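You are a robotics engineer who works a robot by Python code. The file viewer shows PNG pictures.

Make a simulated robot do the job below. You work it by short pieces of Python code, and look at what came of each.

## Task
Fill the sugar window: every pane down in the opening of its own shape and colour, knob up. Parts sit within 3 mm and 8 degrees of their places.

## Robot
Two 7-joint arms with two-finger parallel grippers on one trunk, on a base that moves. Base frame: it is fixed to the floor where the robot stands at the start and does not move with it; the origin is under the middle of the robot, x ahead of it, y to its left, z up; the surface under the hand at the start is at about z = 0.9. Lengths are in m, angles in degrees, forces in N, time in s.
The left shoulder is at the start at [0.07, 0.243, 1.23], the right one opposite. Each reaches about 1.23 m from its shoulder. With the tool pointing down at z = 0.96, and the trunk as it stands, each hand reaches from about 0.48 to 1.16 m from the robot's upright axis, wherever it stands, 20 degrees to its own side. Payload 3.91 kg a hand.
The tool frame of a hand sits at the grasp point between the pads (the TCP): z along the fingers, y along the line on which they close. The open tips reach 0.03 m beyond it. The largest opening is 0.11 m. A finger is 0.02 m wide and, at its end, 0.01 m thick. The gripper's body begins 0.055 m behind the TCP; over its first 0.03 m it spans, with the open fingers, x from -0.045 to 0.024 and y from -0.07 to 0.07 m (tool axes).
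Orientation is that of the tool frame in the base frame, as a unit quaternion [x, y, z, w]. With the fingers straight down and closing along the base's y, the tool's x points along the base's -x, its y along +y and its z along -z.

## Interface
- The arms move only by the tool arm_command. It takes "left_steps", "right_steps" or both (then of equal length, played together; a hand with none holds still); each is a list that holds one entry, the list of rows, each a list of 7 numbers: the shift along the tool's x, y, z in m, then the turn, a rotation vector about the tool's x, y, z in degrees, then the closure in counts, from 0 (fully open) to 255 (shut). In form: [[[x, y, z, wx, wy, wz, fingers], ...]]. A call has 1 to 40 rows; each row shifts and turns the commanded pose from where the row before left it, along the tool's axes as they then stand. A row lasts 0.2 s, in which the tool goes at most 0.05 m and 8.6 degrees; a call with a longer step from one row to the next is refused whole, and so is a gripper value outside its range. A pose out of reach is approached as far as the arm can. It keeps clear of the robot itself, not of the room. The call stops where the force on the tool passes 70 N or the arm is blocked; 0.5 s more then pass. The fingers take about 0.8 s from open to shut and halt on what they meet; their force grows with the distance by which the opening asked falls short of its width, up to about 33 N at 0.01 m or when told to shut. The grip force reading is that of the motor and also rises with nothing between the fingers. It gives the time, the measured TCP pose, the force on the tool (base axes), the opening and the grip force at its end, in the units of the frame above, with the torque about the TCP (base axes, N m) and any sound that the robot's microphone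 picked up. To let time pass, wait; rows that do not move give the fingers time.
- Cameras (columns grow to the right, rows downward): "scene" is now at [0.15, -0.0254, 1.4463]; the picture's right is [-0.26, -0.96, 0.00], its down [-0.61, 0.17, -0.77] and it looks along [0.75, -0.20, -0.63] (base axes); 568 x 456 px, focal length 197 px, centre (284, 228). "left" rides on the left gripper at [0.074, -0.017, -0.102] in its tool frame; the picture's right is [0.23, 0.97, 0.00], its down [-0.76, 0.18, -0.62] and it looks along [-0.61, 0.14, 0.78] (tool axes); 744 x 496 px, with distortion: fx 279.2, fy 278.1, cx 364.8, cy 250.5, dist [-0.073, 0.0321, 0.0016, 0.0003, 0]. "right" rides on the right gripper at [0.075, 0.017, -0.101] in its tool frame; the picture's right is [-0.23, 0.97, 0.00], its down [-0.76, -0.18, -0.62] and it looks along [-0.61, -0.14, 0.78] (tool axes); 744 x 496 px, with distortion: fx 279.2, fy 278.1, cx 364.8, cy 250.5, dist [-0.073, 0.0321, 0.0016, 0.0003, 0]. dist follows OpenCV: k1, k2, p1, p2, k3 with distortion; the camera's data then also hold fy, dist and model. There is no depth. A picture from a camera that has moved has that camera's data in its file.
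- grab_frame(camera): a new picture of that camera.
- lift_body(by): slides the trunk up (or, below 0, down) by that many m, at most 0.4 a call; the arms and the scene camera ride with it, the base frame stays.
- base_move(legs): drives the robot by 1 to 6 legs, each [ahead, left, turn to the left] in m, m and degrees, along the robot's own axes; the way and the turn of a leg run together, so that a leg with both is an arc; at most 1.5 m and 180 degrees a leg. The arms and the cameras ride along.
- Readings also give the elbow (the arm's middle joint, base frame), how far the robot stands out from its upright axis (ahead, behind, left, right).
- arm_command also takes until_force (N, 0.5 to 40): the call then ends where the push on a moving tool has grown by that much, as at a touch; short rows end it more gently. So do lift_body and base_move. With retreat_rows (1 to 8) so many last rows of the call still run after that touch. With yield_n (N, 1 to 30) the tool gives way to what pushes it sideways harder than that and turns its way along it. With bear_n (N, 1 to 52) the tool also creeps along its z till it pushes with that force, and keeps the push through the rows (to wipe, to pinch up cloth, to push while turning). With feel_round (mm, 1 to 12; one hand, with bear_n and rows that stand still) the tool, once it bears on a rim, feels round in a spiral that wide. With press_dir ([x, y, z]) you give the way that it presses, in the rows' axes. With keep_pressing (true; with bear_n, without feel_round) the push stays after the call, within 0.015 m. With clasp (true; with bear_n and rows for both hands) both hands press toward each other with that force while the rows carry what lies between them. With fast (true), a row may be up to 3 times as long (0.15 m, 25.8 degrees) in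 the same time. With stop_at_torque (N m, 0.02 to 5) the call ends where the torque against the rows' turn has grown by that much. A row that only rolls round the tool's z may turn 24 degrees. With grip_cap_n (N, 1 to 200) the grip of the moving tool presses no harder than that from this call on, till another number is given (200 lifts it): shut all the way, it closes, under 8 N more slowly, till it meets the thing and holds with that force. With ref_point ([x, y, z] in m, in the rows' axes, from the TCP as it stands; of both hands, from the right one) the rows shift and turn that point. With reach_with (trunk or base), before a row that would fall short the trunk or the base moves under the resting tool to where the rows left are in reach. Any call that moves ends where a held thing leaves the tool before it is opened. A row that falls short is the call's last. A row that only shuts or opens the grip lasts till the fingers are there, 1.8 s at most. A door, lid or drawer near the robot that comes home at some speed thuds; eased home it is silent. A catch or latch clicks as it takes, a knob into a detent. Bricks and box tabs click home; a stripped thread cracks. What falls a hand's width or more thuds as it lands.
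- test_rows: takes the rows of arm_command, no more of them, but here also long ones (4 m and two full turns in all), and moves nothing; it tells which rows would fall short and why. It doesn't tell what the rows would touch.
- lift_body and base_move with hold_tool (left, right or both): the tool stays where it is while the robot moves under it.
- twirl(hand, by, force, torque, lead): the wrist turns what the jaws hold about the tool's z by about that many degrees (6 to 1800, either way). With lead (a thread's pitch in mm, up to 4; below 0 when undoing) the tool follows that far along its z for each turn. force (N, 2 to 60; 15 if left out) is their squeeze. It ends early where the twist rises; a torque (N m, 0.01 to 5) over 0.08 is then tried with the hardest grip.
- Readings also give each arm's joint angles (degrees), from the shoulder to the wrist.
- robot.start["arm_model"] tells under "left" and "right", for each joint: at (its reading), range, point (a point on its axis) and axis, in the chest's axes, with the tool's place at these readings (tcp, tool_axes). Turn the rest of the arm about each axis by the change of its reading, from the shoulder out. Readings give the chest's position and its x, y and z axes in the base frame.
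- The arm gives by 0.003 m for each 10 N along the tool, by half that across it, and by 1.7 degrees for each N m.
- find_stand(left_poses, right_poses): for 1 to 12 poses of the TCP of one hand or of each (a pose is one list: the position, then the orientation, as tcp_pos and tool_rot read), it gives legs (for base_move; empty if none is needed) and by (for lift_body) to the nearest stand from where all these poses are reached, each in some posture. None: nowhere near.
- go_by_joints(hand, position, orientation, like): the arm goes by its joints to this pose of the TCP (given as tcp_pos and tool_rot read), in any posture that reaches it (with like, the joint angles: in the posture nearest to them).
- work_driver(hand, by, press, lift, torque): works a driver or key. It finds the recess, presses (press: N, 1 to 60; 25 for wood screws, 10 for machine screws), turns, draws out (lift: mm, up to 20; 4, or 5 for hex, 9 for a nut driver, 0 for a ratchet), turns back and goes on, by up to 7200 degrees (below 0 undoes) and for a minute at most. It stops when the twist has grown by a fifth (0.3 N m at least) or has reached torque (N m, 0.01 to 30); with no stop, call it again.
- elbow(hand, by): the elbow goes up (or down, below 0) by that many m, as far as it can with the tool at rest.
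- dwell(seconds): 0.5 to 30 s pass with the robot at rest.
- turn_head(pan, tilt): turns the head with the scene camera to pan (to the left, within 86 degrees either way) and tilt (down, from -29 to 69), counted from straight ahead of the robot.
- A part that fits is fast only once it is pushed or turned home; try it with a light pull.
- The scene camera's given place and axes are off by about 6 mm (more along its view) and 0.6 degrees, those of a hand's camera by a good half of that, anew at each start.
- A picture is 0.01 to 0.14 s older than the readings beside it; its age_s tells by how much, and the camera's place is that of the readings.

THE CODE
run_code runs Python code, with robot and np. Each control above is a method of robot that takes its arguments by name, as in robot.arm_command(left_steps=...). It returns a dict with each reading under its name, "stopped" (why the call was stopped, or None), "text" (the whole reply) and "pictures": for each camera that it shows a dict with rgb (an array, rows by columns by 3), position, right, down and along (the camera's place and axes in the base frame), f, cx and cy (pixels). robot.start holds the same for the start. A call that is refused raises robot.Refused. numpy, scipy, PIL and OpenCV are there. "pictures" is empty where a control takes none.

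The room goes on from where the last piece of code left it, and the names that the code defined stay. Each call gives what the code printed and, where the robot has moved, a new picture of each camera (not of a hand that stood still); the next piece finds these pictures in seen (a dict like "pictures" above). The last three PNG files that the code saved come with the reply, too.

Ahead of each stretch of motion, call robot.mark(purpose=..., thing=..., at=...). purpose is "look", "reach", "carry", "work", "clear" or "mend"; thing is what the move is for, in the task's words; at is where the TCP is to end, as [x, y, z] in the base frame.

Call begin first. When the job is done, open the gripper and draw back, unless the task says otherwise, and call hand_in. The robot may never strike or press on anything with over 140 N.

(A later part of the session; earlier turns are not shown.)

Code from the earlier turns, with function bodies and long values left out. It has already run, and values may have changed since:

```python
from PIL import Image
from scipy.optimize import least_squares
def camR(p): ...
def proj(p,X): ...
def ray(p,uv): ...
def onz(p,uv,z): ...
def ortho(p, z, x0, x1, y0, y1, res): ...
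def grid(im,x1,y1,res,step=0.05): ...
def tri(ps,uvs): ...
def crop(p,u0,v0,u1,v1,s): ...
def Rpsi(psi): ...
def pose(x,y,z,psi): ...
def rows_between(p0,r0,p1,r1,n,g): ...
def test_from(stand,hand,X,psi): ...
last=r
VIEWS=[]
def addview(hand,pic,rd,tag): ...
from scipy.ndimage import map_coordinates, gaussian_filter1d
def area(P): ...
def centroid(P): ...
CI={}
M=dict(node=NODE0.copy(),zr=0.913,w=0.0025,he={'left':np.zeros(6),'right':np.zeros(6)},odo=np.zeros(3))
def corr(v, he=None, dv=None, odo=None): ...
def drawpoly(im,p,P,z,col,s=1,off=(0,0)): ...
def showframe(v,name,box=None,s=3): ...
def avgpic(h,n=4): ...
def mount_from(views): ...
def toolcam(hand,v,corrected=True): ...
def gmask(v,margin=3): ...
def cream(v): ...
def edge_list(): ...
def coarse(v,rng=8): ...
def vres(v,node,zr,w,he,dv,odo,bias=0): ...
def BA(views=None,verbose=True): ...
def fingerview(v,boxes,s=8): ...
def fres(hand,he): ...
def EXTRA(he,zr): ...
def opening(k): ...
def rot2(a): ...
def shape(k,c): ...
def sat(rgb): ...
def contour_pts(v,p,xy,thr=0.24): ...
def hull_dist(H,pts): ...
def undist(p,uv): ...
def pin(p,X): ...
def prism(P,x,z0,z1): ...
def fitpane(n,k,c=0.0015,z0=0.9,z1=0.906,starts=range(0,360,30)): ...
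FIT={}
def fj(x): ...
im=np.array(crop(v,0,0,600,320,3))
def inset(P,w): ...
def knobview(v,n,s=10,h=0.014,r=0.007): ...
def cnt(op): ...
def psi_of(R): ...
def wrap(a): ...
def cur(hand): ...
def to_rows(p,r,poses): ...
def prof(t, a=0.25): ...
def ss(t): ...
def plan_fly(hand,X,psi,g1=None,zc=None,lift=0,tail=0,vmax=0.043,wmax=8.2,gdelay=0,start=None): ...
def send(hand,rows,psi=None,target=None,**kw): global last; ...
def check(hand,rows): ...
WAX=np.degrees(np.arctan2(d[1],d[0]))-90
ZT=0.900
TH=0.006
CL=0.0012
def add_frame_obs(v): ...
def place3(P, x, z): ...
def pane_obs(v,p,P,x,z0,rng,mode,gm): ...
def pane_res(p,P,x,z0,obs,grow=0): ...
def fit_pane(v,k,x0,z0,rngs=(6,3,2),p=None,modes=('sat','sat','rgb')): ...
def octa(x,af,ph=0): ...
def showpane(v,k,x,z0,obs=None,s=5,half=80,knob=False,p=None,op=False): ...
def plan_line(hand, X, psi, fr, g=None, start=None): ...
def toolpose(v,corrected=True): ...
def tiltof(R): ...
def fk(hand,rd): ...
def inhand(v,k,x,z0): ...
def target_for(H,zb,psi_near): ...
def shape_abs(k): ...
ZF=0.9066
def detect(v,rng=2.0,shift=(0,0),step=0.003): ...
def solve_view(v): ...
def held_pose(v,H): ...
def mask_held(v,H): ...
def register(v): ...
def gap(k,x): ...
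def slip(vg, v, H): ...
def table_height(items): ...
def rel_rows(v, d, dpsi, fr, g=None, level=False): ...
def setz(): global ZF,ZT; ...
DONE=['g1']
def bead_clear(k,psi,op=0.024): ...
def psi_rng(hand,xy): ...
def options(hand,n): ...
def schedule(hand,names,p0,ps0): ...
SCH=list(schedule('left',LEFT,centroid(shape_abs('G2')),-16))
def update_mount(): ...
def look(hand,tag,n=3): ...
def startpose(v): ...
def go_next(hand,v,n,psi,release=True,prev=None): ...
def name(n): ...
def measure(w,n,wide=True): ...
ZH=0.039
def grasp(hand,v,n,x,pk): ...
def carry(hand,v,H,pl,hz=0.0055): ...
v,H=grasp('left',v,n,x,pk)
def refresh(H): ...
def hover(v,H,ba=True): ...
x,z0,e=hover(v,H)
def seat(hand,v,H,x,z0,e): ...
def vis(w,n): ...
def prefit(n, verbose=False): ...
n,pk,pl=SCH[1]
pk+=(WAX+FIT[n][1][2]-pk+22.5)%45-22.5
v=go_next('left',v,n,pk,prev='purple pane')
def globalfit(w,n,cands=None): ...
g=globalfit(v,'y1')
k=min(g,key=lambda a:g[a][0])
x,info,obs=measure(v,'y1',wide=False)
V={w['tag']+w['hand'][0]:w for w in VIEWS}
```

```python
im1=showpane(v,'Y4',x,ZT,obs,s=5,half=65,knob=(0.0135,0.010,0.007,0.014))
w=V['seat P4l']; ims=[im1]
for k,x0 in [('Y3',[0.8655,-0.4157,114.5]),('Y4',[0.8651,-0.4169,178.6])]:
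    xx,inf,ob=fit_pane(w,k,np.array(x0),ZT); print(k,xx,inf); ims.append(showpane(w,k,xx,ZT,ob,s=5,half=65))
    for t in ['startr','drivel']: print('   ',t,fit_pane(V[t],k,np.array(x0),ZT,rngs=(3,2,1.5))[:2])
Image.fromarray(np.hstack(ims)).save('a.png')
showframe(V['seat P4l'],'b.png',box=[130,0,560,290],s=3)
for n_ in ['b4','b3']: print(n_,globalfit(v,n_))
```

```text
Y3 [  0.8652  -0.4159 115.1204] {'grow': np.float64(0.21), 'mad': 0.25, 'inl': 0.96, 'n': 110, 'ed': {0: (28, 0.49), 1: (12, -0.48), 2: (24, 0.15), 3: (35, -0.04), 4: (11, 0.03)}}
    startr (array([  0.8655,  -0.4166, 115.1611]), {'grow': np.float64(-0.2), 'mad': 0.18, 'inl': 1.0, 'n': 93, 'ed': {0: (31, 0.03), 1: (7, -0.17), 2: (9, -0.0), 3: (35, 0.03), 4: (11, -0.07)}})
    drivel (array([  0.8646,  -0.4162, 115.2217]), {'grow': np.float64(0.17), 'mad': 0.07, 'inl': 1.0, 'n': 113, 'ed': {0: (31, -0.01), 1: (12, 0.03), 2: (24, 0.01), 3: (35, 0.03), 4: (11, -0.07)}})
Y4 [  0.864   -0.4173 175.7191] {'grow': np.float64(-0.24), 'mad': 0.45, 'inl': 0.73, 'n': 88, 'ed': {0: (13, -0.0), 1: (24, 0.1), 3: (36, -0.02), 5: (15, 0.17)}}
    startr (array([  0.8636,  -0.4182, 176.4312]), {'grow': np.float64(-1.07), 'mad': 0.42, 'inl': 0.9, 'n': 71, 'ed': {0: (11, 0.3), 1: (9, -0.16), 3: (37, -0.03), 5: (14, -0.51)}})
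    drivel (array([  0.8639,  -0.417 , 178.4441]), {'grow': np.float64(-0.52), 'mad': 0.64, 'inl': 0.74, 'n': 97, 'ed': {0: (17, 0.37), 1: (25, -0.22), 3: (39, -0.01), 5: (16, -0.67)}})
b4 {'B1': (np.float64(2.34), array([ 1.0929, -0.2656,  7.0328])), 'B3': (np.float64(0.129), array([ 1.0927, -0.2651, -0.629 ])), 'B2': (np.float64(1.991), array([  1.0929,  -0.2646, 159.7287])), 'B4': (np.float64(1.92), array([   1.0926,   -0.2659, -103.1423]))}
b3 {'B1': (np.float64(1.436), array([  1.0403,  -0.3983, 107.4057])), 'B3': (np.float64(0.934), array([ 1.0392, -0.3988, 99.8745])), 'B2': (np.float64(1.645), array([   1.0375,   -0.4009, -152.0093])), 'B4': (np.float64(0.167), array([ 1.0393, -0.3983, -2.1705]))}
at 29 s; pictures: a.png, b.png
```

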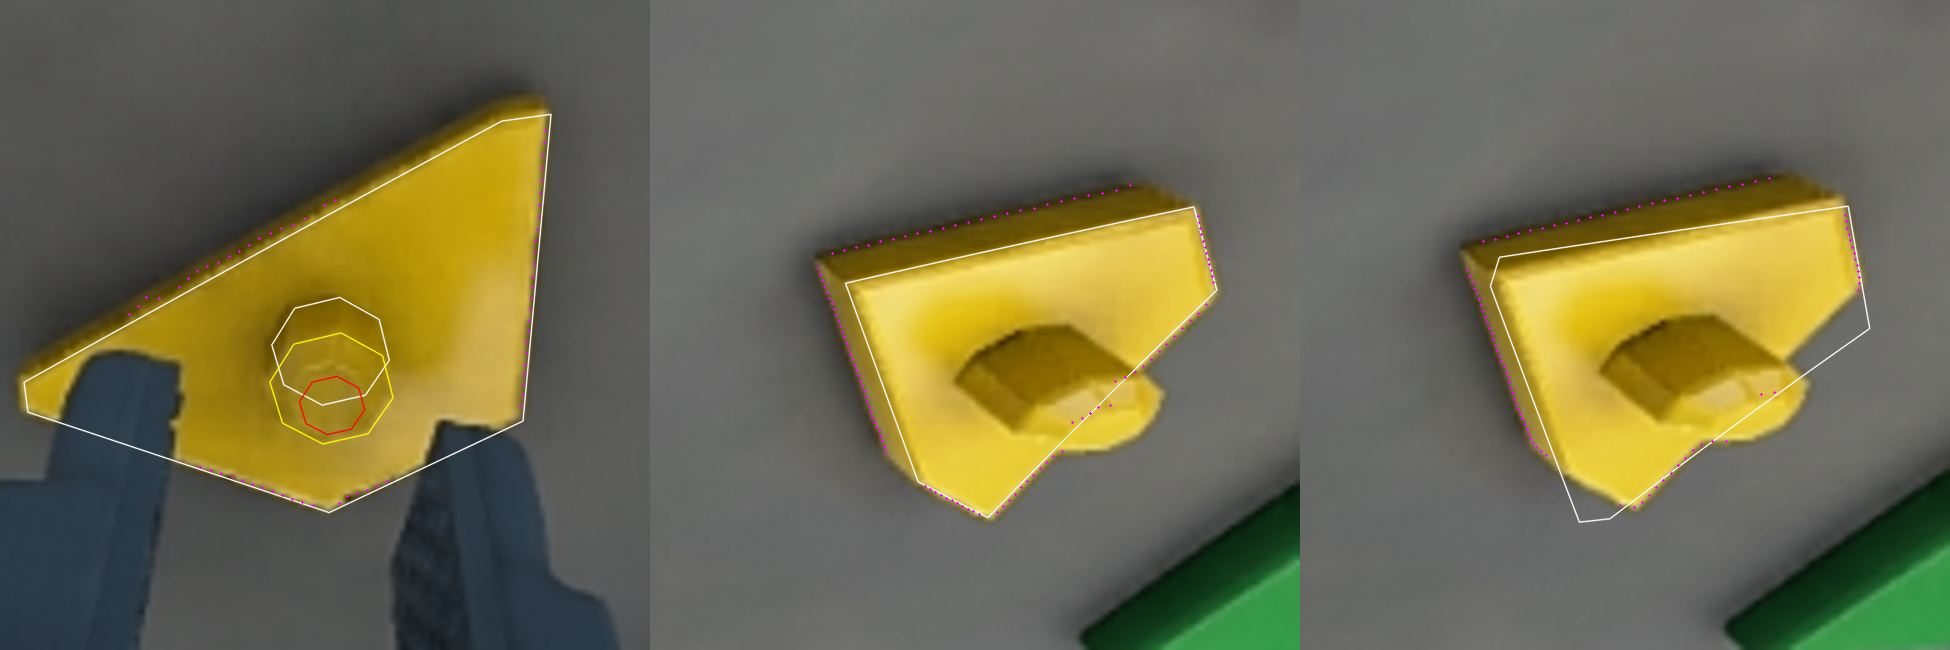

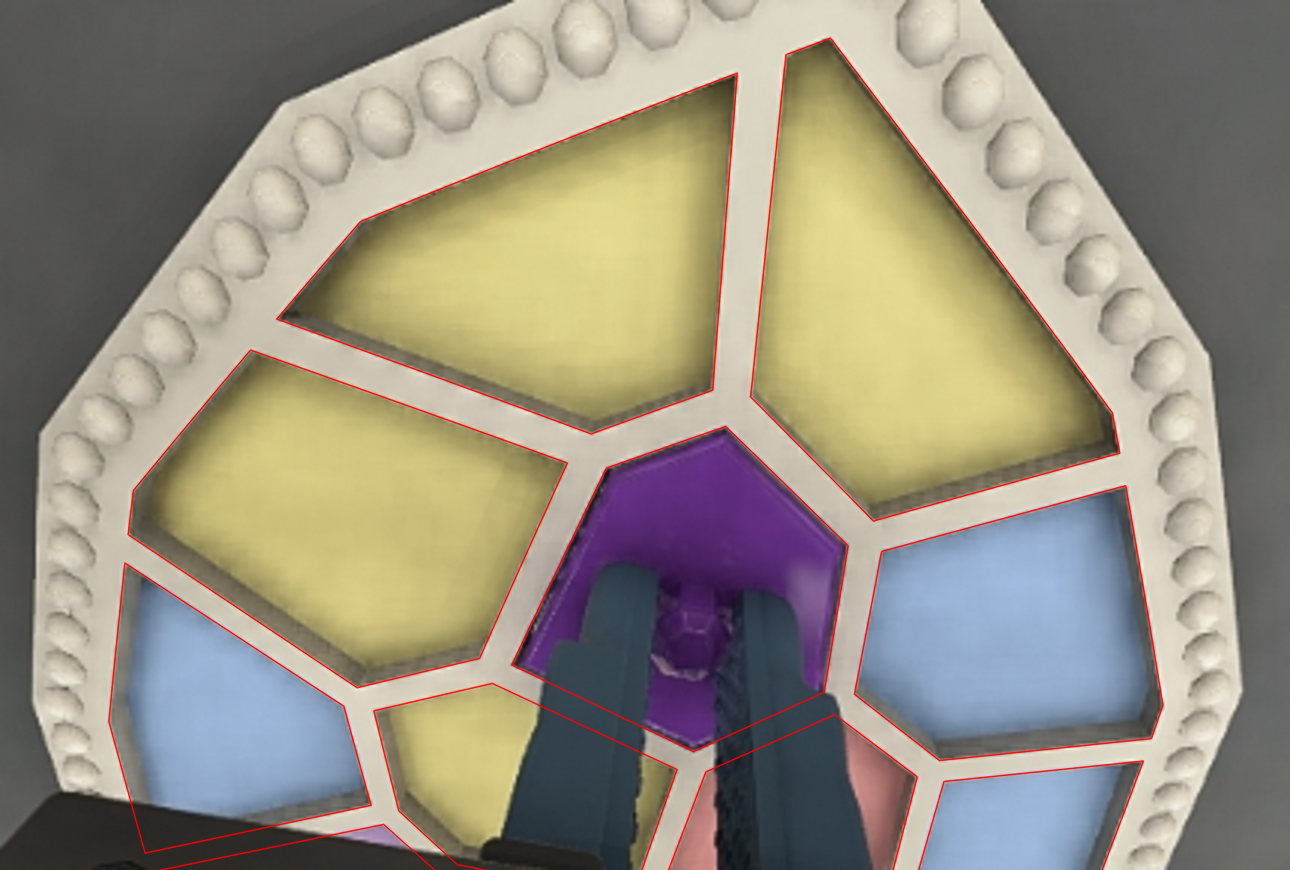

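```python
FIT['y2']=('Y3',np.array([0.865,-0.4162,115.2])); FIT['b4']=('B3',np.array([1.0927,-0.2651,-0.6])); FIT['b3']=('B4',np.array([1.0393,-0.3983,-2.2]))
FIT['y1']=('Y4',x)
for t,n_ in [('grip g1l','g1'),('grip p1l','p1'),('pre p1l','p1'),('pre y1l','y1')]:
    k_,x0=FIT[n_]
    for md in [('sat','sat','sat'),('sat','sat','rgb')]: print(t,md[-1],*fit_pane(V[t],k_,x0,ZT,rngs=(5,3,2),modes=md)[:2])
print([(round(a),round(b),round(bead_clear('Y4',b),1)) for a,b in options('left','y1')],bead_clear('Y4',74.2))
for pl in (74.2,119.2):
    print(pl,[(n_,round(a),round(b)) for n_,a,b in schedule('left',['r1','g2','r2','r3','p2','p3','r4'],centroid(shape_abs('Y4')),pl)])
```

```text
grip g1l sat [ 0.7546  0.1178 -4.7739] {'grow': np.float64(0.28), 'mad': 0.18, 'inl': 0.99, 'n': 67, 'ed': {0: (20, 0.1), 1: (25, -0.09), 2: (6, 0.65), 4: (16, -0.08)}}
grip g1l rgb [ 0.7545  0.1179 -4.796 ] {'grow': np.float64(0.05), 'mad': 0.15, 'inl': 0.97, 'n': 67, 'ed': {0: (20, 0.11), 1: (25, -0.04), 2: (6, 0.67), 4: (16, -0.1)}}
grip p1l sat [  0.8267   0.0353 172.1614] {'grow': np.float64(0.27), 'mad': 0.14, 'inl': 1.0, 'n': 65, 'ed': {0: (4, 0.26), 2: (13, -0.09), 3: (18, 0.1), 4: (12, -0.02), 5: (18, -0.04)}}
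grip p1l rgb [  0.8268   0.0353 172.33  ] {'grow': np.float64(0.05), 'mad': 0.16, 'inl': 1.0, 'n': 65, 'ed': {0: (4, 0.26), 2: (13, 0.05), 3: (18, -0.09), 4: (12, 0.2), 5: (18, -0.08)}}
pre p1l sat [  0.827    0.0346 172.1296] {'grow': np.float64(0.39), 'mad': 0.09, 'inl': 1.0, 'n': 75, 'ed': {0: (13, 0.03), 1: (6, 0.07), 2: (10, -0.04), 3: (18, 0.02), 4: (12, -0.0), 5: (16, 0.0)}}
pre p1l rgb [  0.827    0.0346 172.1856] {'grow': np.float64(0.04), 'mad': 0.15, 'inl': 1.0, 'n': 75, 'ed': {0: (13, -0.01), 1: (6, 0.05), 2: (10, 0.09), 3: (18, -0.11), 4: (12, 0.27), 5: (16, -0.02)}}
pre y1l sat [ 1.1207 -0.1769 76.9667] {'grow': np.float64(0.63), 'mad': 0.16, 'inl': 0.99, 'n': 80, 'ed': {0: (6, 0.01), 1: (25, -0.01), 3: (37, 0.01), 5: (12, 0.05)}}
pre y1l rgb [ 1.1205 -0.1773 76.8606] {'grow': np.float64(-0.38), 'mad': 0.17, 'inl': 0.97, 'n': 62, 'ed': {0: (6, -0.18), 1: (25, 0.05), 3: (19, 0.03), 5: (12, 0.04)}}
[(196, 119, np.float64(6.8))] -1.912367621741625
74.2 [('p3', 69, 164), ('p2', 181, 74), ('r3', 75, -16), ('r4', 5, -16), ('r2', 7, 74), ('g2', 108, 29), ('r1', 63, -16)]
119.2 [('r4', 140, 119), ('r3', 120, 29), ('p3', 24, 119), ('p2', 136, 29), ('r2', 52, 119), ('g2', 153, 74), ('r1', 63, -16)]
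at 29 s; pictures: none, as the robot has not moved
```

```python
_fit_pane=fit_pane
def fit_pane(v,k,x0,z0,rngs=(6,3,2),p=None,modes=None):
    return _fit_pane(v,k,x0,z0,rngs,p,['sat']*len(rngs))
def pane_obs(v,p,P,x,z0,rng,mode,gm):
    f=v['rgb'].astype(np.float32); obs=[]; sl=np.arange(-rng-2.5,rng+2.51,0.25)
    sig=((f.max(2)-f.min(2))/(f.max(2)+15))*255
    B=place3(P,x,z0)
    for i in range(len(P)):
        a,b=B[i],B[(i+1)%len(P)]; Ln=np.linalg.norm(b-a)
        if Ln<0.006: continue
        t=(b-a)/Ln; n=np.array([t[1],-t[0],0]); top=((p['position']-a)@n<0) or ALLTOP
        for s in np.linspace(0.002,Ln-0.002,max(2,int(Ln/0.0015))):
            X=a+t*s+[0,0,(TH-0.0005) if top else 0.0003]; u=proj(p,X); tt=proj(p,X+t*1e-4)-u; tt/=np.linalg.norm(tt); no=proj(p,X+n*1e-4)-u
            nn=np.array([-tt[1],tt[0]]); sc=nn@no; nn*=np.sign(sc)
            if not(8<u[0]<735 and 8<u[1]<487) or gm[int(u[1]),int(u[0])]: continue
            U=u[None,None]+sl[None,:,None]*nn+np.array([-1,0,1])[:,None,None]*tt
            pr=map_coordinates(sig,[U[...,1],U[...,0]],order=1).mean(0)
            gr=-gaussian_filter1d(pr,2.0,order=1)*4
            lo,hi=10,len(sl)-10; j=lo+np.argmax(gr[lo:hi])
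            if j in(lo,hi-1) or gr[j]<5: continue
            den=gr[j-1]-2*gr[j]+gr[j+1]; dj=0.5*(gr[j-1]-gr[j+1])/den if den<0 else 0
            e=u+(sl[j]+dj*0.25)*nn
            obs.append((i,top,e[0],e[1],abs(sc)/1e-4))
    return np.array(obs).reshape(-1,5)
ALLTOP=False
def hover(v,H,ba=True):
    global ALLTOP
    mask_held(v,H); rg=register(v)
    if ba: BA(verbose=False); refresh(H)
    x,z0=held_pose(v,H); k=H['k']
    ALLTOP=True
    try: xs,info,obs=fit_pane(v,k,x,z0,rngs=(3,2))
    finally: ALLTOP=False
    b,Rb=toolpose(v); c=centroid(shape_abs(k)); e=np.r_[c-x[:2],wrap(-x[2])]
    print('  reg',rg,'tool',b,tiltof(Rb).round(2),'off',(H['off']*1e3).round(2),'| need mm',(e[:2]*1e3).round(2),'deg %.2f'%e[2],'above rim %.1f'%((z0-M['zr'])*1e3))
    print('  direct refit differs by',((xs-x)[:2]*1e3).round(2),'%.2f deg'%(xs[2]-x[2]),'inl',info['inl'],'grow',info['grow'])
    H['img2']=showpane(v,k,x,z0,obs,s=4,half=75,op=True); H['dd']=(np.linalg.norm((xs-x)[:2]),abs(xs[2]-x[2]),info['inl']); H['rg']=rg
    return x,z0,e
def grasp(hand,v,n,x,pk):
    k=FIT[n][0]; FIT[n]=(k,x); b,Rb,ps=startpose(v)
    psi=pk+((WAX+x[2]-pk+22.5)%45-22.5); d=np.r_[x[:2],ZT+ZH]-b
    assert np.linalg.norm(d[:2])<0.012 and abs(psi-ps)<32,(d,psi,ps)
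    if abs(psi-ps)>8: fr=[(0.2,0.08),(0.46,0.22),(0.72,0.45),(0.93,0.75),(1,0.95),(1,1)]
    elif np.linalg.norm(d[:2])<0.005: fr=[(0.8,0.3),(1,0.72),(1,0.95),(1,1)]
    else: fr=[(0.45,0.1),(0.9,0.35),(1,0.72),(1,0.95),(1,1)]
    rows,X=rel_rows(v,d,psi-ps,fr,level=True)
    send(hand,rows+[[0,0,0,0,0,0,255]],psi,X,grip_cap_n=14)
    assert 0.0115<last[hand+'_opening']<0.0145
    w=look(hand,'grip '+n); rg=register(w)
    x2,info,obs=fit_pane(w,k,x,ZT,rngs=(5,3,2)); H=inhand(w,k,x2,ZT); H['vg']=w; H['n']=n
    print('  reg',rg,'in hand mm',(H['off']*1e3).round(2),'ang',round((H['ang']+WAX+22.5)%45-22.5,2),info)
    H['img']=showpane(w,k,x2,ZT,obs,s=4,half=75); H['info']=info
    return w,H
def carry(hand,v,H,pl,hz=0.007):
    assert H['info']['inl']>0.8 and abs(H['off'][1])<0.001 and len(H['info']['ed'])>=3,'check in-hand fit'
    X,psi=target_for(H,M['zr']+hz,pl)
    rows=plan_fly(hand,X,psi,zc=0.984,lift=1,tail=1,start=startpose(v)); check(hand,rows)
    robot.mark(purpose="carry",thing=name(H['n']),at=[float(X[0]),float(X[1]),float(ZF+H['off'][2])])
    send(hand,rows,psi,X)
    w=look(hand,'hover '+H['k']); x,z0,e=hover(w,H)
    return w,x,z0,e
x,info,obs=measure(v,'y1',wide=False)
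v,H=grasp('left',v,'y1',x,196)
v,x,z0,e=carry('left',v,H,119)
Image.fromarray(np.hstack([H['img'],H['img2']])).save('a.png')
```

```text
y1 Y4 [ 1.1207 -0.1769 76.9662] moved mm [0.2 0.4] deg 0.1 {'grow': np.float64(0.63), 'mad': 0.16, 'inl': 0.97, 'n': 80, 'ed': {0: (6, 0.01), 1: (25, -0.01), 3: (37, 0.01), 5: (12, 0.04)}}
left t=31.4 n=7 pos [ 1.1212 -0.1774  0.9385] psi 196.44 tilt [0.23 0.03] err mm [ 0.5 -0.5 -0.1] F [1.3, 0.7, 2.1] open 0.0131 gf 13.2 j7 72.0 stopped: None
  reg (0, None) in hand mm [ 0.23  0.33 38.98] ang -0.88 {'grow': np.float64(0.75), 'mad': 0.18, 'inl': 1.0, 'n': 71, 'ed': {0: (5, -0.21), 1: (14, 0.07), 3: (43, 0.03), 5: (9, 0.12)}}
left t=34.7 n=14 pos [ 0.9716 -0.2352  0.9576] psi 120.16 tilt [ 0.04 -0.16] err mm [-1.3 -0.3 -1.3] F [-0.1, 0.6, 0.2] open 0.0131 gf 13.3 j7 15.3 stopped: None
  reg (203, np.float64(0.1)) tool [ 0.9718 -0.2344  0.9574] [ 0.08 -0.21] off [ 0.37  0.32 38.93] | need mm [ 0.73 -0.18] deg -0.08 above rim 5.5
  direct refit differs by [ 0.4  -0.52] 0.07 deg inl 0.99 grow 0.34
at 35 s; pictures: scene, left, a.png
```

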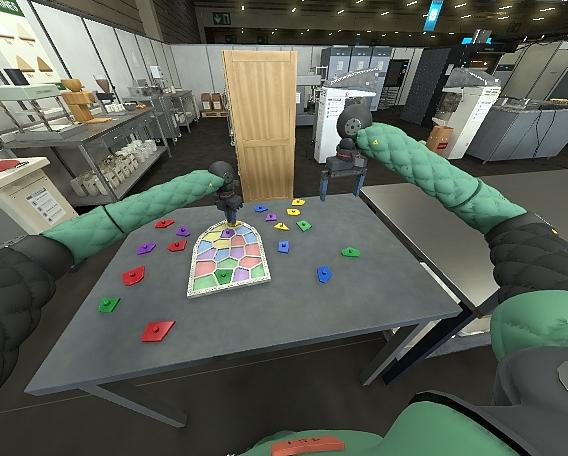

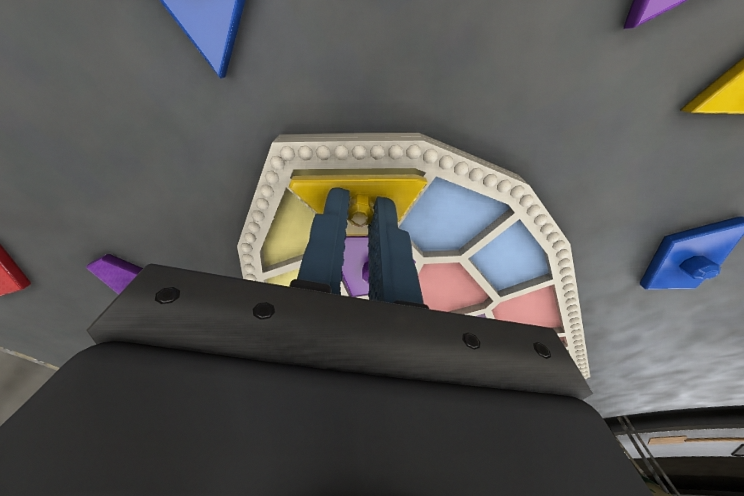

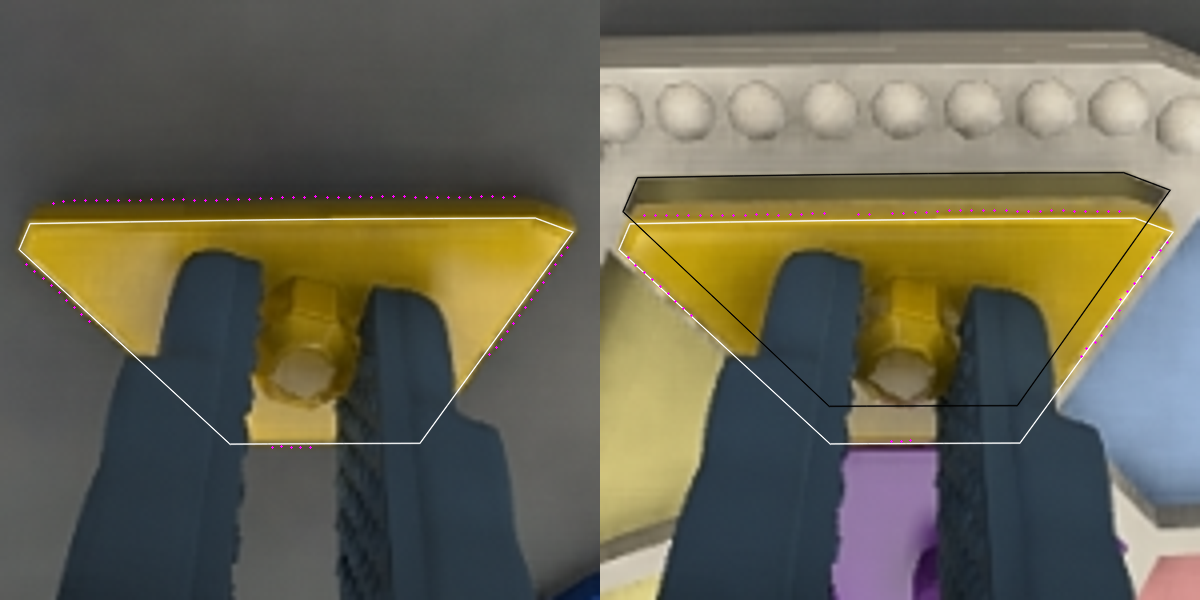

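```python
def snap(n,pk): return pk+((WAX+FIT[n][1][2]-pk+22.5)%45-22.5)
def verify(v,n):
    g=globalfit(v,n); print('  match',{a:float(b[0]) for a,b in g.items()}); k=min(g,key=lambda a:g[a][0])
    assert k==FIT[n][0] and abs(wrap(g[k][1][2]-FIT[n][1][2]))<10,g
    FIT[n]=(k,np.r_[g[k][1][:2],FIT[n][1][2]+wrap(g[k][1][2]-FIT[n][1][2])])
def approach(hand,v,prev):
    n,pk,pl=SCH.pop(0)
    v=go_next(hand,v,n,snap(n,pk),release=prev is not None,prev=prev and name(prev))
    globals().update(v=v,n=n,pk=pk,pl=pl)
    verify(v,n); x,info,obs=measure(v,n,wide=False); globals().update(x=x)
    assert info['inl']>0.85 and len(info['ed'])>=3
    return showpane(v,FIT[n][0],x,ZT,obs,s=4,half=75)
def update_from(w,names):
    for n_ in names:
        if n_ in DONE or not vis(w,n_): continue
        try:
            g=globalfit(w,n_); k=min(g,key=lambda a:g[a][0]); print('  seen',n_,FIT[n_][0],FIT[n_][1],'->',k,g[k][1],{a:float(b[0]) for a,b in g.items()})
        except Exception as ex: print(n_,ex)
g=globalfit(V['pre y1l'],'r4'); print(g)
k=min(g,key=lambda a:g[a][0]); assert k=='R2'; FIT['r4']=(k,g[k][1])
SCH=list(schedule('left',['r1','g2','r2','r3','p2','p3','r4'],centroid(shape_abs('Y4')),119.2))
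v=seat('left',v,H,x,z0,e)
assert H['depth']>0.0045
DONE.append(H['n'])
im=approach('left',v,H['n'])
Image.fromarray(np.hstack([H['img3'],im])).save('a.png')
```

```text
Traceback (most recent call last):
  File "code39", line 20, in <module>
    g=globalfit(V['pre y1l'],'r4'); print(g)
  File "code35", line 3, in globalfit
    p=corr(w); c=contour_pts(w,p,FIT[n][1][:2],thr=0.2); pts=undist(p,c)[::2]; out={}
                                                             ~~~~~~^^^^^
  File "code13", line 31, in undist
    c=ray(p,uv)@camR(p).T; return c[:,:2]/c[:,2:]*p['f']
      ~~~^^^^^^
  File "code2", line 17, in ray
    xd=(uv[...,0]-p['cx'])/p['f']; yd=(uv[...,1]-p['cy'])/p.get('fy',p['f'])
        ~~^^^^^^^
IndexError: too many indices for array: array is 0-dimensional, but 1 were indexed
at 35 s; pictures: none, as the robot has not moved
```

```python
for t in ['pre y1l','drivel']:
    xx,inf,ob=fit_pane(V[t],'R2',np.array([1.142,0.019,21.]),ZT,rngs=(10,6,3,2) if t[0]=='p' else (4,3,2)); print(t,xx,inf)
    if t[0]=='p' and inf['inl']>0.8: FIT['r4']=('R2',xx)
SCH=list(schedule('left',['r1','g2','r2','r3','p2','p3','r4'],centroid(shape_abs('Y4')),119.2)); print([(a,round(b),round(c)) for a,b,c in SCH])
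v=seat('left',v,H,x,z0,e)
assert H['depth']>0.0045
DONE.append(H['n'])
im=approach('left',v,H['n'])
Image.fromarray(np.hstack([H['img3'],im])).save('a.png')
```

```text
pre y1l [ 1.1456  0.0199 18.9316] {'grow': np.float64(0.3), 'mad': 0.17, 'inl': 1.0, 'n': 76, 'ed': {0: (12, 0.28), 1: (32, -0.05), 2: (11, 0.34), 3: (21, -0.04)}}
drivel [ 1.1454  0.0206 19.1029] {'grow': np.float64(0.01), 'mad': 0.06, 'inl': 1.0, 'n': 43, 'ed': {0: (25, -0.02), 1: (17, 0.03), 5: (1, 0.29)}}
[('r4', 138, 119), ('r3', 120, 29), ('p3', 24, 119), ('p2', 136, 29), ('r2', 52, 119), ('g2', 153, 74), ('r1', 63, -16)]
left t=36.1 n=6 pos [ 0.9733 -0.2358  0.9524] psi 120.00 tilt [ 0.1  -0.06] err mm [ 0.7 -1.2  7.6] F [-0.1, 1.2, 0.4] open 0.0131 gf 13.5 j7 15.0 stopped: stopped in row 5 (left hand): the force on the tool changed by as much as was asked; the commanded pose now lies on the row's line, as far along as the tool got
  seated? reg (180, np.float64(0.08)) depth -0.2 off mm [ 0.86 -0.25] deg 0.07 gap 0.38 torque [-0.02, 0.04, -0.03]
Traceback (most recent call last):
  File "code40", line 7, in <module>
    assert H['depth']>0.0045
           ^^^^^^^^^^^^^^^^^
AssertionError
at 36 s; pictures: scene, left
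```

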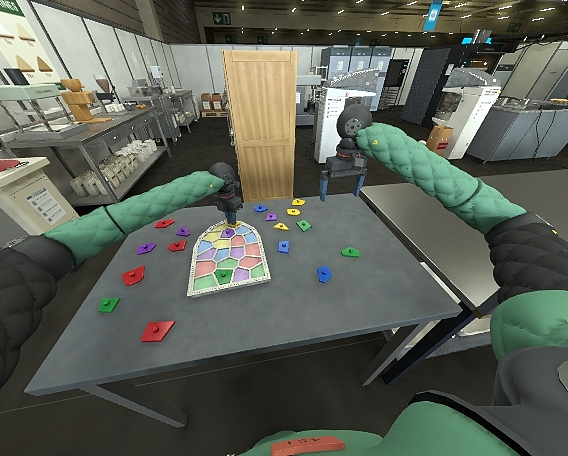

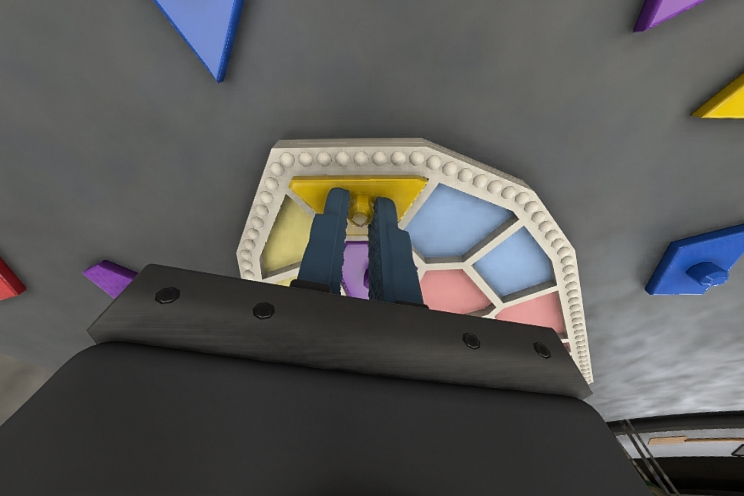

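```python
x,z0,e=hover(v,H)
xx,zz=held_pose(v,H)
a=np.array(crop(v,280,150,440,250,9)); b=a.copy(); p=corr(v)
drawpoly(b,p,opening('Y4'),M['zr'],(0,0,0),9,(280,150)); drawpoly(b,p,shape('Y4',CL)@rot2(xx[2]).T+xx[:2],zz,(255,0,0),9,(280,150))
Image.fromarray(a).save('a.png');Image.fromarray(b).save('b.png')
```

```text
reg (180, np.float64(0.08)) tool [ 0.9735 -0.235   0.9522] [ 0.15 -0.14] off [ 0.34  0.28 38.95] | need mm [-0.9   0.23] deg -0.06 above rim 0.3
  direct refit differs by [ 0.64 -0.37] -0.06 deg inl 1.0 grow 0.4
at 36 s; pictures: a.png, b.png
```

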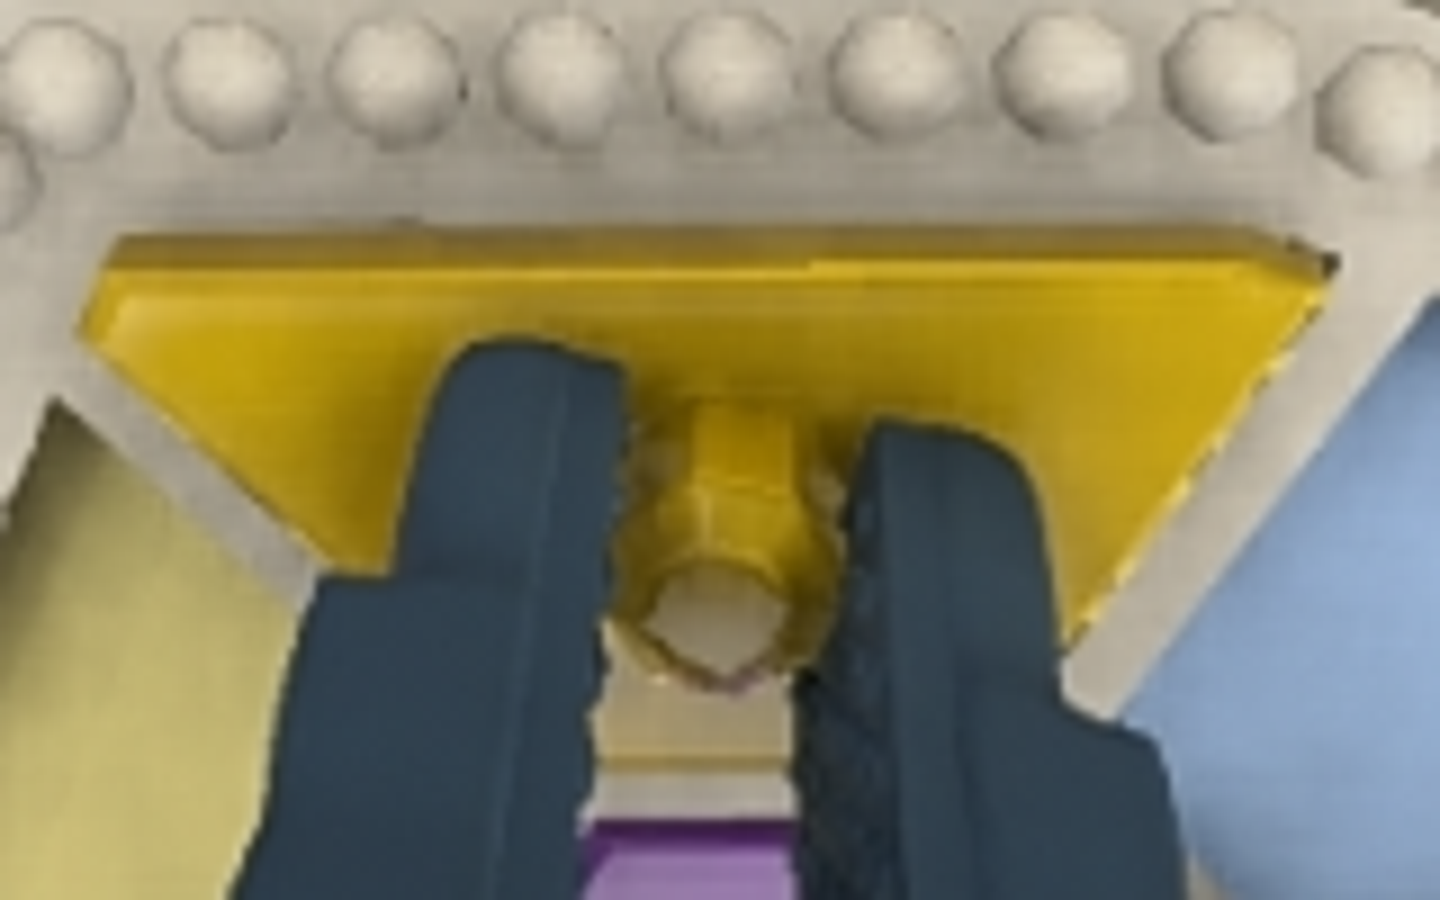

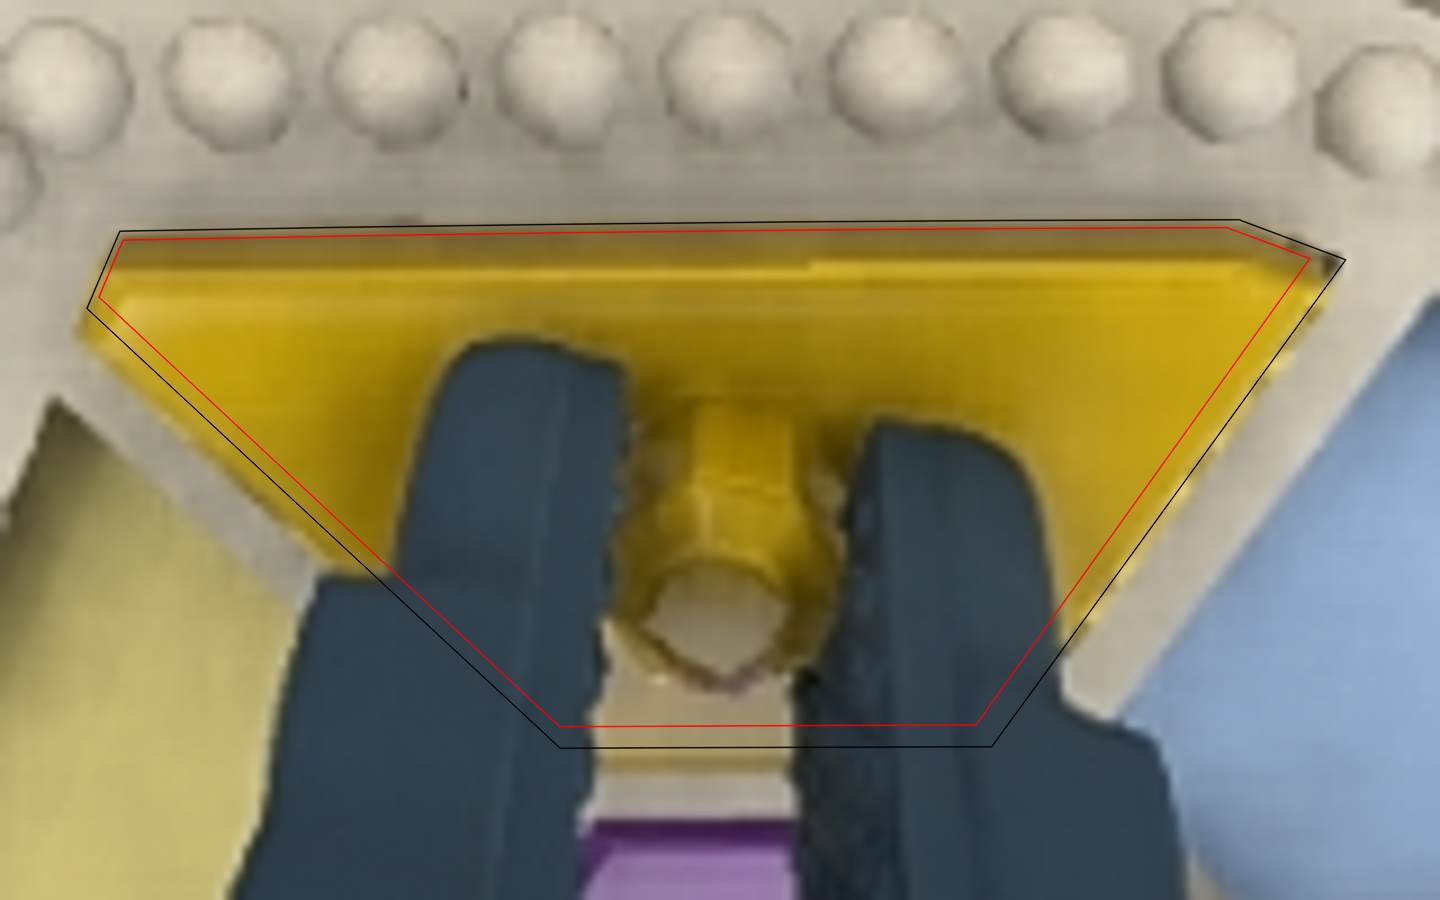

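```python
CL=0.001
def final(hand,v,H,x,z0,e):
    D=z0-(ZF-0.0008); h=z0-M['zr']
    zs=[max(0,h-0.001),h+0.001,h+0.004,D-0.0008,D]
    rows,X=rel_rows(v,[e[0],e[1],-D],e[2],list(zip([1]*5,np.array(zs)/D)))
    send(hand,rows,None,X,until_force=3)
    w=look(hand,'seat '+H['k']); mask_held(w,H); rg=register(w); x,z0=held_pose(w,H); k=H['k']; c=centroid(shape_abs(k))
    print('  seated? reg',rg,'depth %.1f'%((M['zr']-z0)*1e3),'off mm',((x[:2]-c)*1e3).round(2),'deg %.2f'%wrap(x[2]),'gap %.2f'%(gap(k,x)*1e3),'torque',last[hand+'_wrist_torque'])
    H['img3']=showpane(w,k,x,z0,None,s=4,half=75,op=True); H['depth']=M['zr']-z0
    return w
def seat(hand,v,H,x,z0,e):
    assert np.linalg.norm(e[:2])<0.007 and abs(e[2])<6 and z0-M['zr']>0.0015
    dz=min(-0.0005,M['zr']+0.002-z0)
    rows,X=rel_rows(v,[e[0],e[1],dz],e[2],[(0.7,0.5),(1,1)])
    send(hand,rows,None,X)
    w=look(hand,'rim '+H['k']); x,z0,e=hover(w,H,ba=False)
    return final(hand,w,H,x,z0,e)
robot.mark(purpose="mend",thing="yellow pane",at=[0.9725,-0.2347,0.9455])
v=final('left',v,H,x,z0,e+[-0.0002,0.0001,0])
Image.fromarray(H['img3']).save('a.png')
```

```text
left t=37.5 n=5 pos [ 0.9725 -0.2343  0.9456] psi 120.16 tilt [ 0.04 -0.16] err mm [0.1 0.3 0.8] F [1.5, 0.9, 0.4] open 0.0131 gf 13.5 j7 15.1 stopped: None
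  seated? reg (176, np.float64(0.09)) depth 5.8 off mm [0.31 0.03] deg 0.12 gap 0.70 torque [-0.01, 0.01, -0.02]
at 38 s; pictures: scene, left, a.png
```

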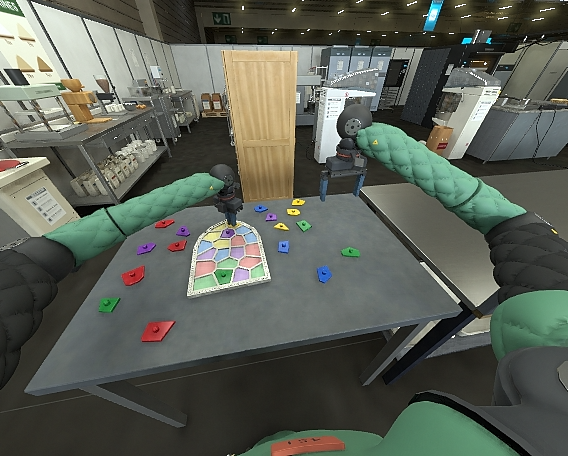

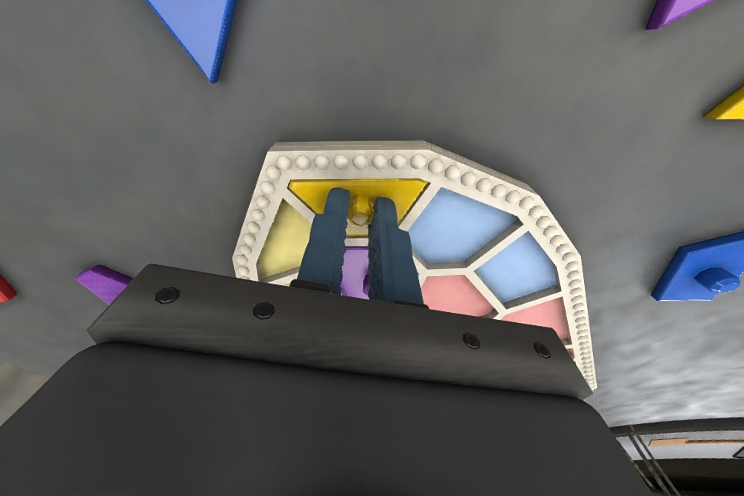

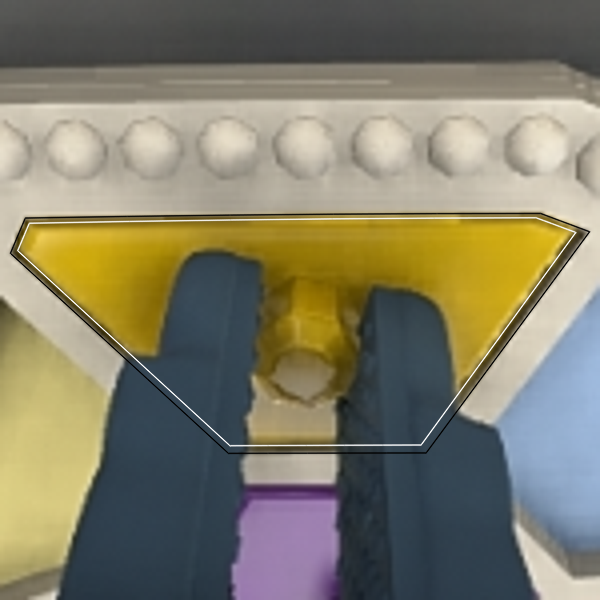

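```python
def fetch(hand,prev):
    global v,H,x,z0,e
    if prev and prev not in DONE: DONE.append(prev)
    im=approach(hand,v,prev); Image.fromarray(im).save('a.png')
    v,H=grasp(hand,v,n,x,pk); Image.fromarray(np.hstack([im,H['img']])).save('a.png')
    v,x,z0,e=carry(hand,v,H,pl); Image.fromarray(np.hstack([im,H['img'],H['img2']])).save('a.png')
    return im
im=fetch('left',H['n'])
```

```text
left t=38.0 n=1 pos [ 0.9715 -0.2357  0.9468] psi 119.59 tilt [ 0.14 -0.21] err mm None F [-0.3, 0.0, 0.8] open 0.0263 gf 0.1 j7 14.6 stopped: None
left t=40.8 n=11 pos [1.147  0.0214 0.9624] psi 138.06 tilt [-0.09  0.4 ] err mm [1.4 1.5 0.3] F [0.3, 0.7, 0.7] open 0.0263 gf 0.2 j7 5.6 stopped: None
  reg (546, np.float64(0.1)) [0.8 0.4 1.4]
  match {'R1': 2.053, 'R2': 0.04, 'R3': 1.153, 'R4': 1.217}
   r4 R2 [ 1.1455  0.0214 18.8877] moved mm [-0.2  0.2] deg 0.2 {'grow': np.float64(0.17), 'mad': 0.14, 'inl': 1.0, 'n': 97, 'ed': {0: (18, 0.08), 1: (15, -0.08), 2: (11, 0.09), 3: (37, -0.01), 4: (16, 0.03)}}
left t=43.0 n=5 pos [1.1455 0.0222 0.9388] psi 137.80 tilt [-0.06 -0.47] err mm [0.  0.8 0.2] F [0.9, -1.2, -0.4] open 0.0132 gf 14.3 j7 5.6 stopped: None
  reg (398, np.float64(0.1)) in hand mm [-1.09  0.14 39.37] ang 0.05 {'grow': np.float64(0.27), 'mad': 0.12, 'inl': 1.0, 'n': 86, 'ed': {0: (6, 0.02), 1: (14, -0.04), 2: (11, 0.1), 3: (37, 0.01), 4: (16, 0.06), 5: (2, -0.07)}}
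left t=46.6 n=16 pos [ 0.7406 -0.2217  0.9591] psi 119.17 tilt [0.02 0.26] err mm [-1.6 -1.8 -0.2] F [-0.6, -0.1, -0.7] open 0.0132 gf 13.9 j7 39.6 stopped: None
  reg (459, np.float64(0.1)) tool [ 0.742  -0.2213  0.959 ] [0.07 0.28] off [-1.18  0.18 39.28] | need mm [0.41 1.31] deg -0.15 above rim 6.7
  direct refit differs by [0.52 0.05] -0.03 deg inl 0.84 grow 0.23
at 47 s; pictures: scene, left, a.png
```

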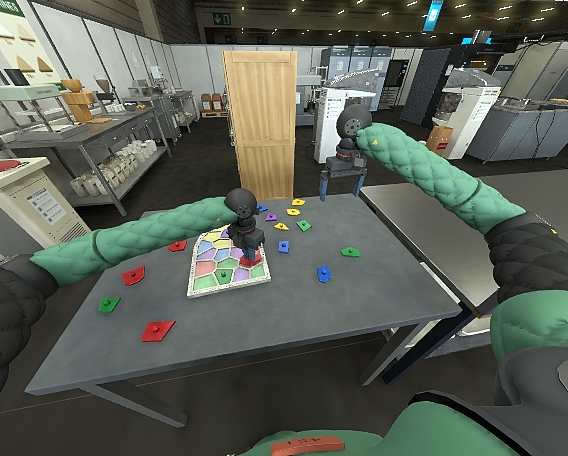

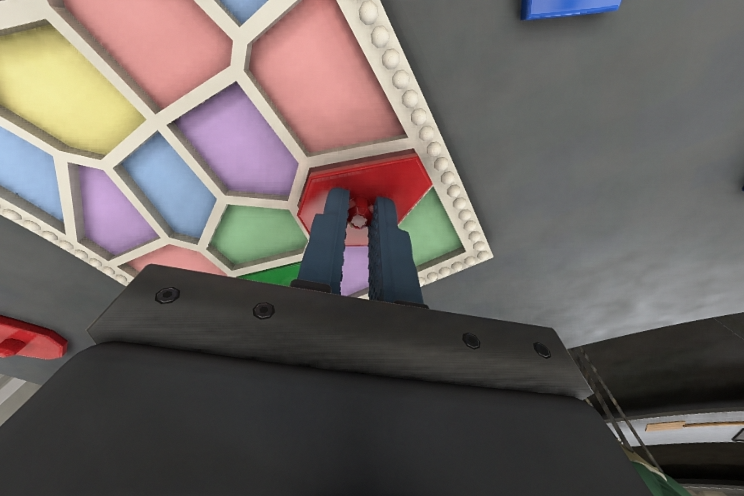

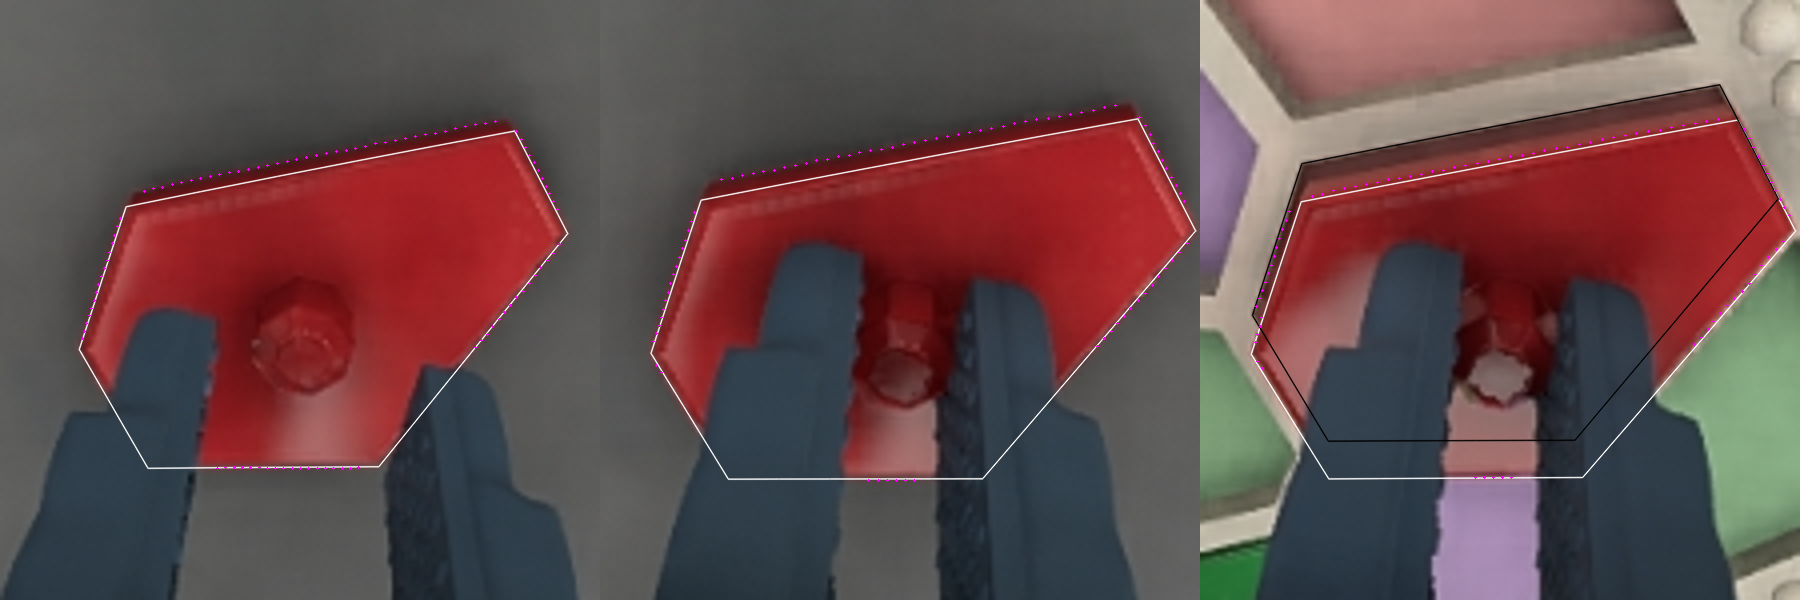

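```python
def cycle(hand,more=True):
    global v
    v=seat(hand,v,H,x,z0,e); Image.fromarray(H['img3']).save('b.png')
    assert H['depth']>0.0045,'not down'
    DONE.append(H['n'])
    if more: fetch(hand,H['n'])
cycle('left')
```

```text
left t=47.5 n=2 pos [ 0.7411 -0.2191  0.9549] psi 118.66 tilt [0.08 0.35] err mm [-1.3  0.9  0.6] F [0.3, -0.1, -0.2] open 0.0132 gf 14.1 j7 38.9 stopped: None
  reg (441, np.float64(0.09)) tool [ 0.7425 -0.2193  0.9555] [0.13 0.3 ] off [-1.18  0.18 39.28] | need mm [-0.05 -0.8 ] deg 0.37 above rim 3.2
  direct refit differs by [ 0.44 -0.31] 0.19 deg inl 0.98 grow 0.01
left t=49.0 n=5 pos [ 0.7439 -0.2207  0.9467] psi 119.17 tilt [0.13 0.45] err mm [ 1.5 -0.6  1.5] F [-2.0, -0.5, -0.5] open 0.0132 gf 14.1 j7 39.1 stopped: stopped in row 5 (left hand): the force on the tool changed by as much as was asked; the commanded pose now lies on the row's line, as far along as the tool got
  seated? reg (393, np.float64(0.1)) depth 5.6 off mm [0.83 0.1 ] deg 0.12 gap 0.16 torque [0.0, 0.05, -0.01]
left t=49.8 n=1 pos [ 0.7416 -0.2189  0.9464] psi 119.23 tilt [-0. -0.] err mm None F [-0.7, 0.4, 0.2] open 0.0263 gf 0.1 j7 39.2 stopped: None
left t=52.5 n=11 pos [ 0.9617 -0.0127  0.9636] psi 120.15 tilt [-0.31 -0.08] err mm [-1.4 -0.1  1.4] F [0.7, 0.2, 0.4] open 0.0263 gf 0.1 j7 8.8 stopped: None
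  reg (520, np.float64(0.1)) [-0.3 -1.   1.1]
  match {'R1': 2.406, 'R2': 2.568, 'R3': 1.162, 'R4': 0.022}
   r3 R4 [ 0.9637 -0.0102 91.2483] moved mm [-0.2  0.3] deg -0.0 {'grow': np.float64(0.05), 'mad': 0.09, 'inl': 1.0, 'n': 94, 'ed': {0: (31, -0.01), 1: (6, -0.15), 2: (35, 0.01), 3: (2, -0.04), 4: (7, -0.19), 5: (13, 0.1)}}
left t=54.8 n=5 pos [ 0.9637 -0.0109  0.9385] psi 120.67 tilt [ 0.19 -0.37] err mm [ 0.  -0.7 -0.2] F [1.0, -0.1, 0.1] open 0.0132 gf 12.8 j7 8.9 stopped: None
  reg (401, np.float64(0.09)) in hand mm [-0.45  0.12 38.58] ang -0.06 {'grow': np.float64(0.13), 'mad': 0.11, 'inl': 1.0, 'n': 80, 'ed': {0: (31, 0.02), 1: (6, -0.04), 2: (35, 0.02), 3: (3, 0.1), 4: (2, -0.11), 5: (3, 0.06)}}
left t=58.4 n=16 pos [ 0.8646 -0.2195  0.9593] psi 28.96 tilt [0.05 0.25] err mm [-0.9  0.4  0.7] F [0.6, -0.3, 0.0] open 0.0132 gf 12.2 j7 -63.9 stopped: None
  reg (709, np.float64(0.1)) tool [ 0.8642 -0.2184  0.9592] [0.03 0.21] off [-0.38  0.16 38.8 ] | need mm [ 1.51 -1.51] deg 0.22 above rim 7.4
  direct refit differs by [-0.27 -0.36] -0.05 deg inl 1.0 grow -0.18
at 58 s; pictures: scene, left, b.png, a.png
```

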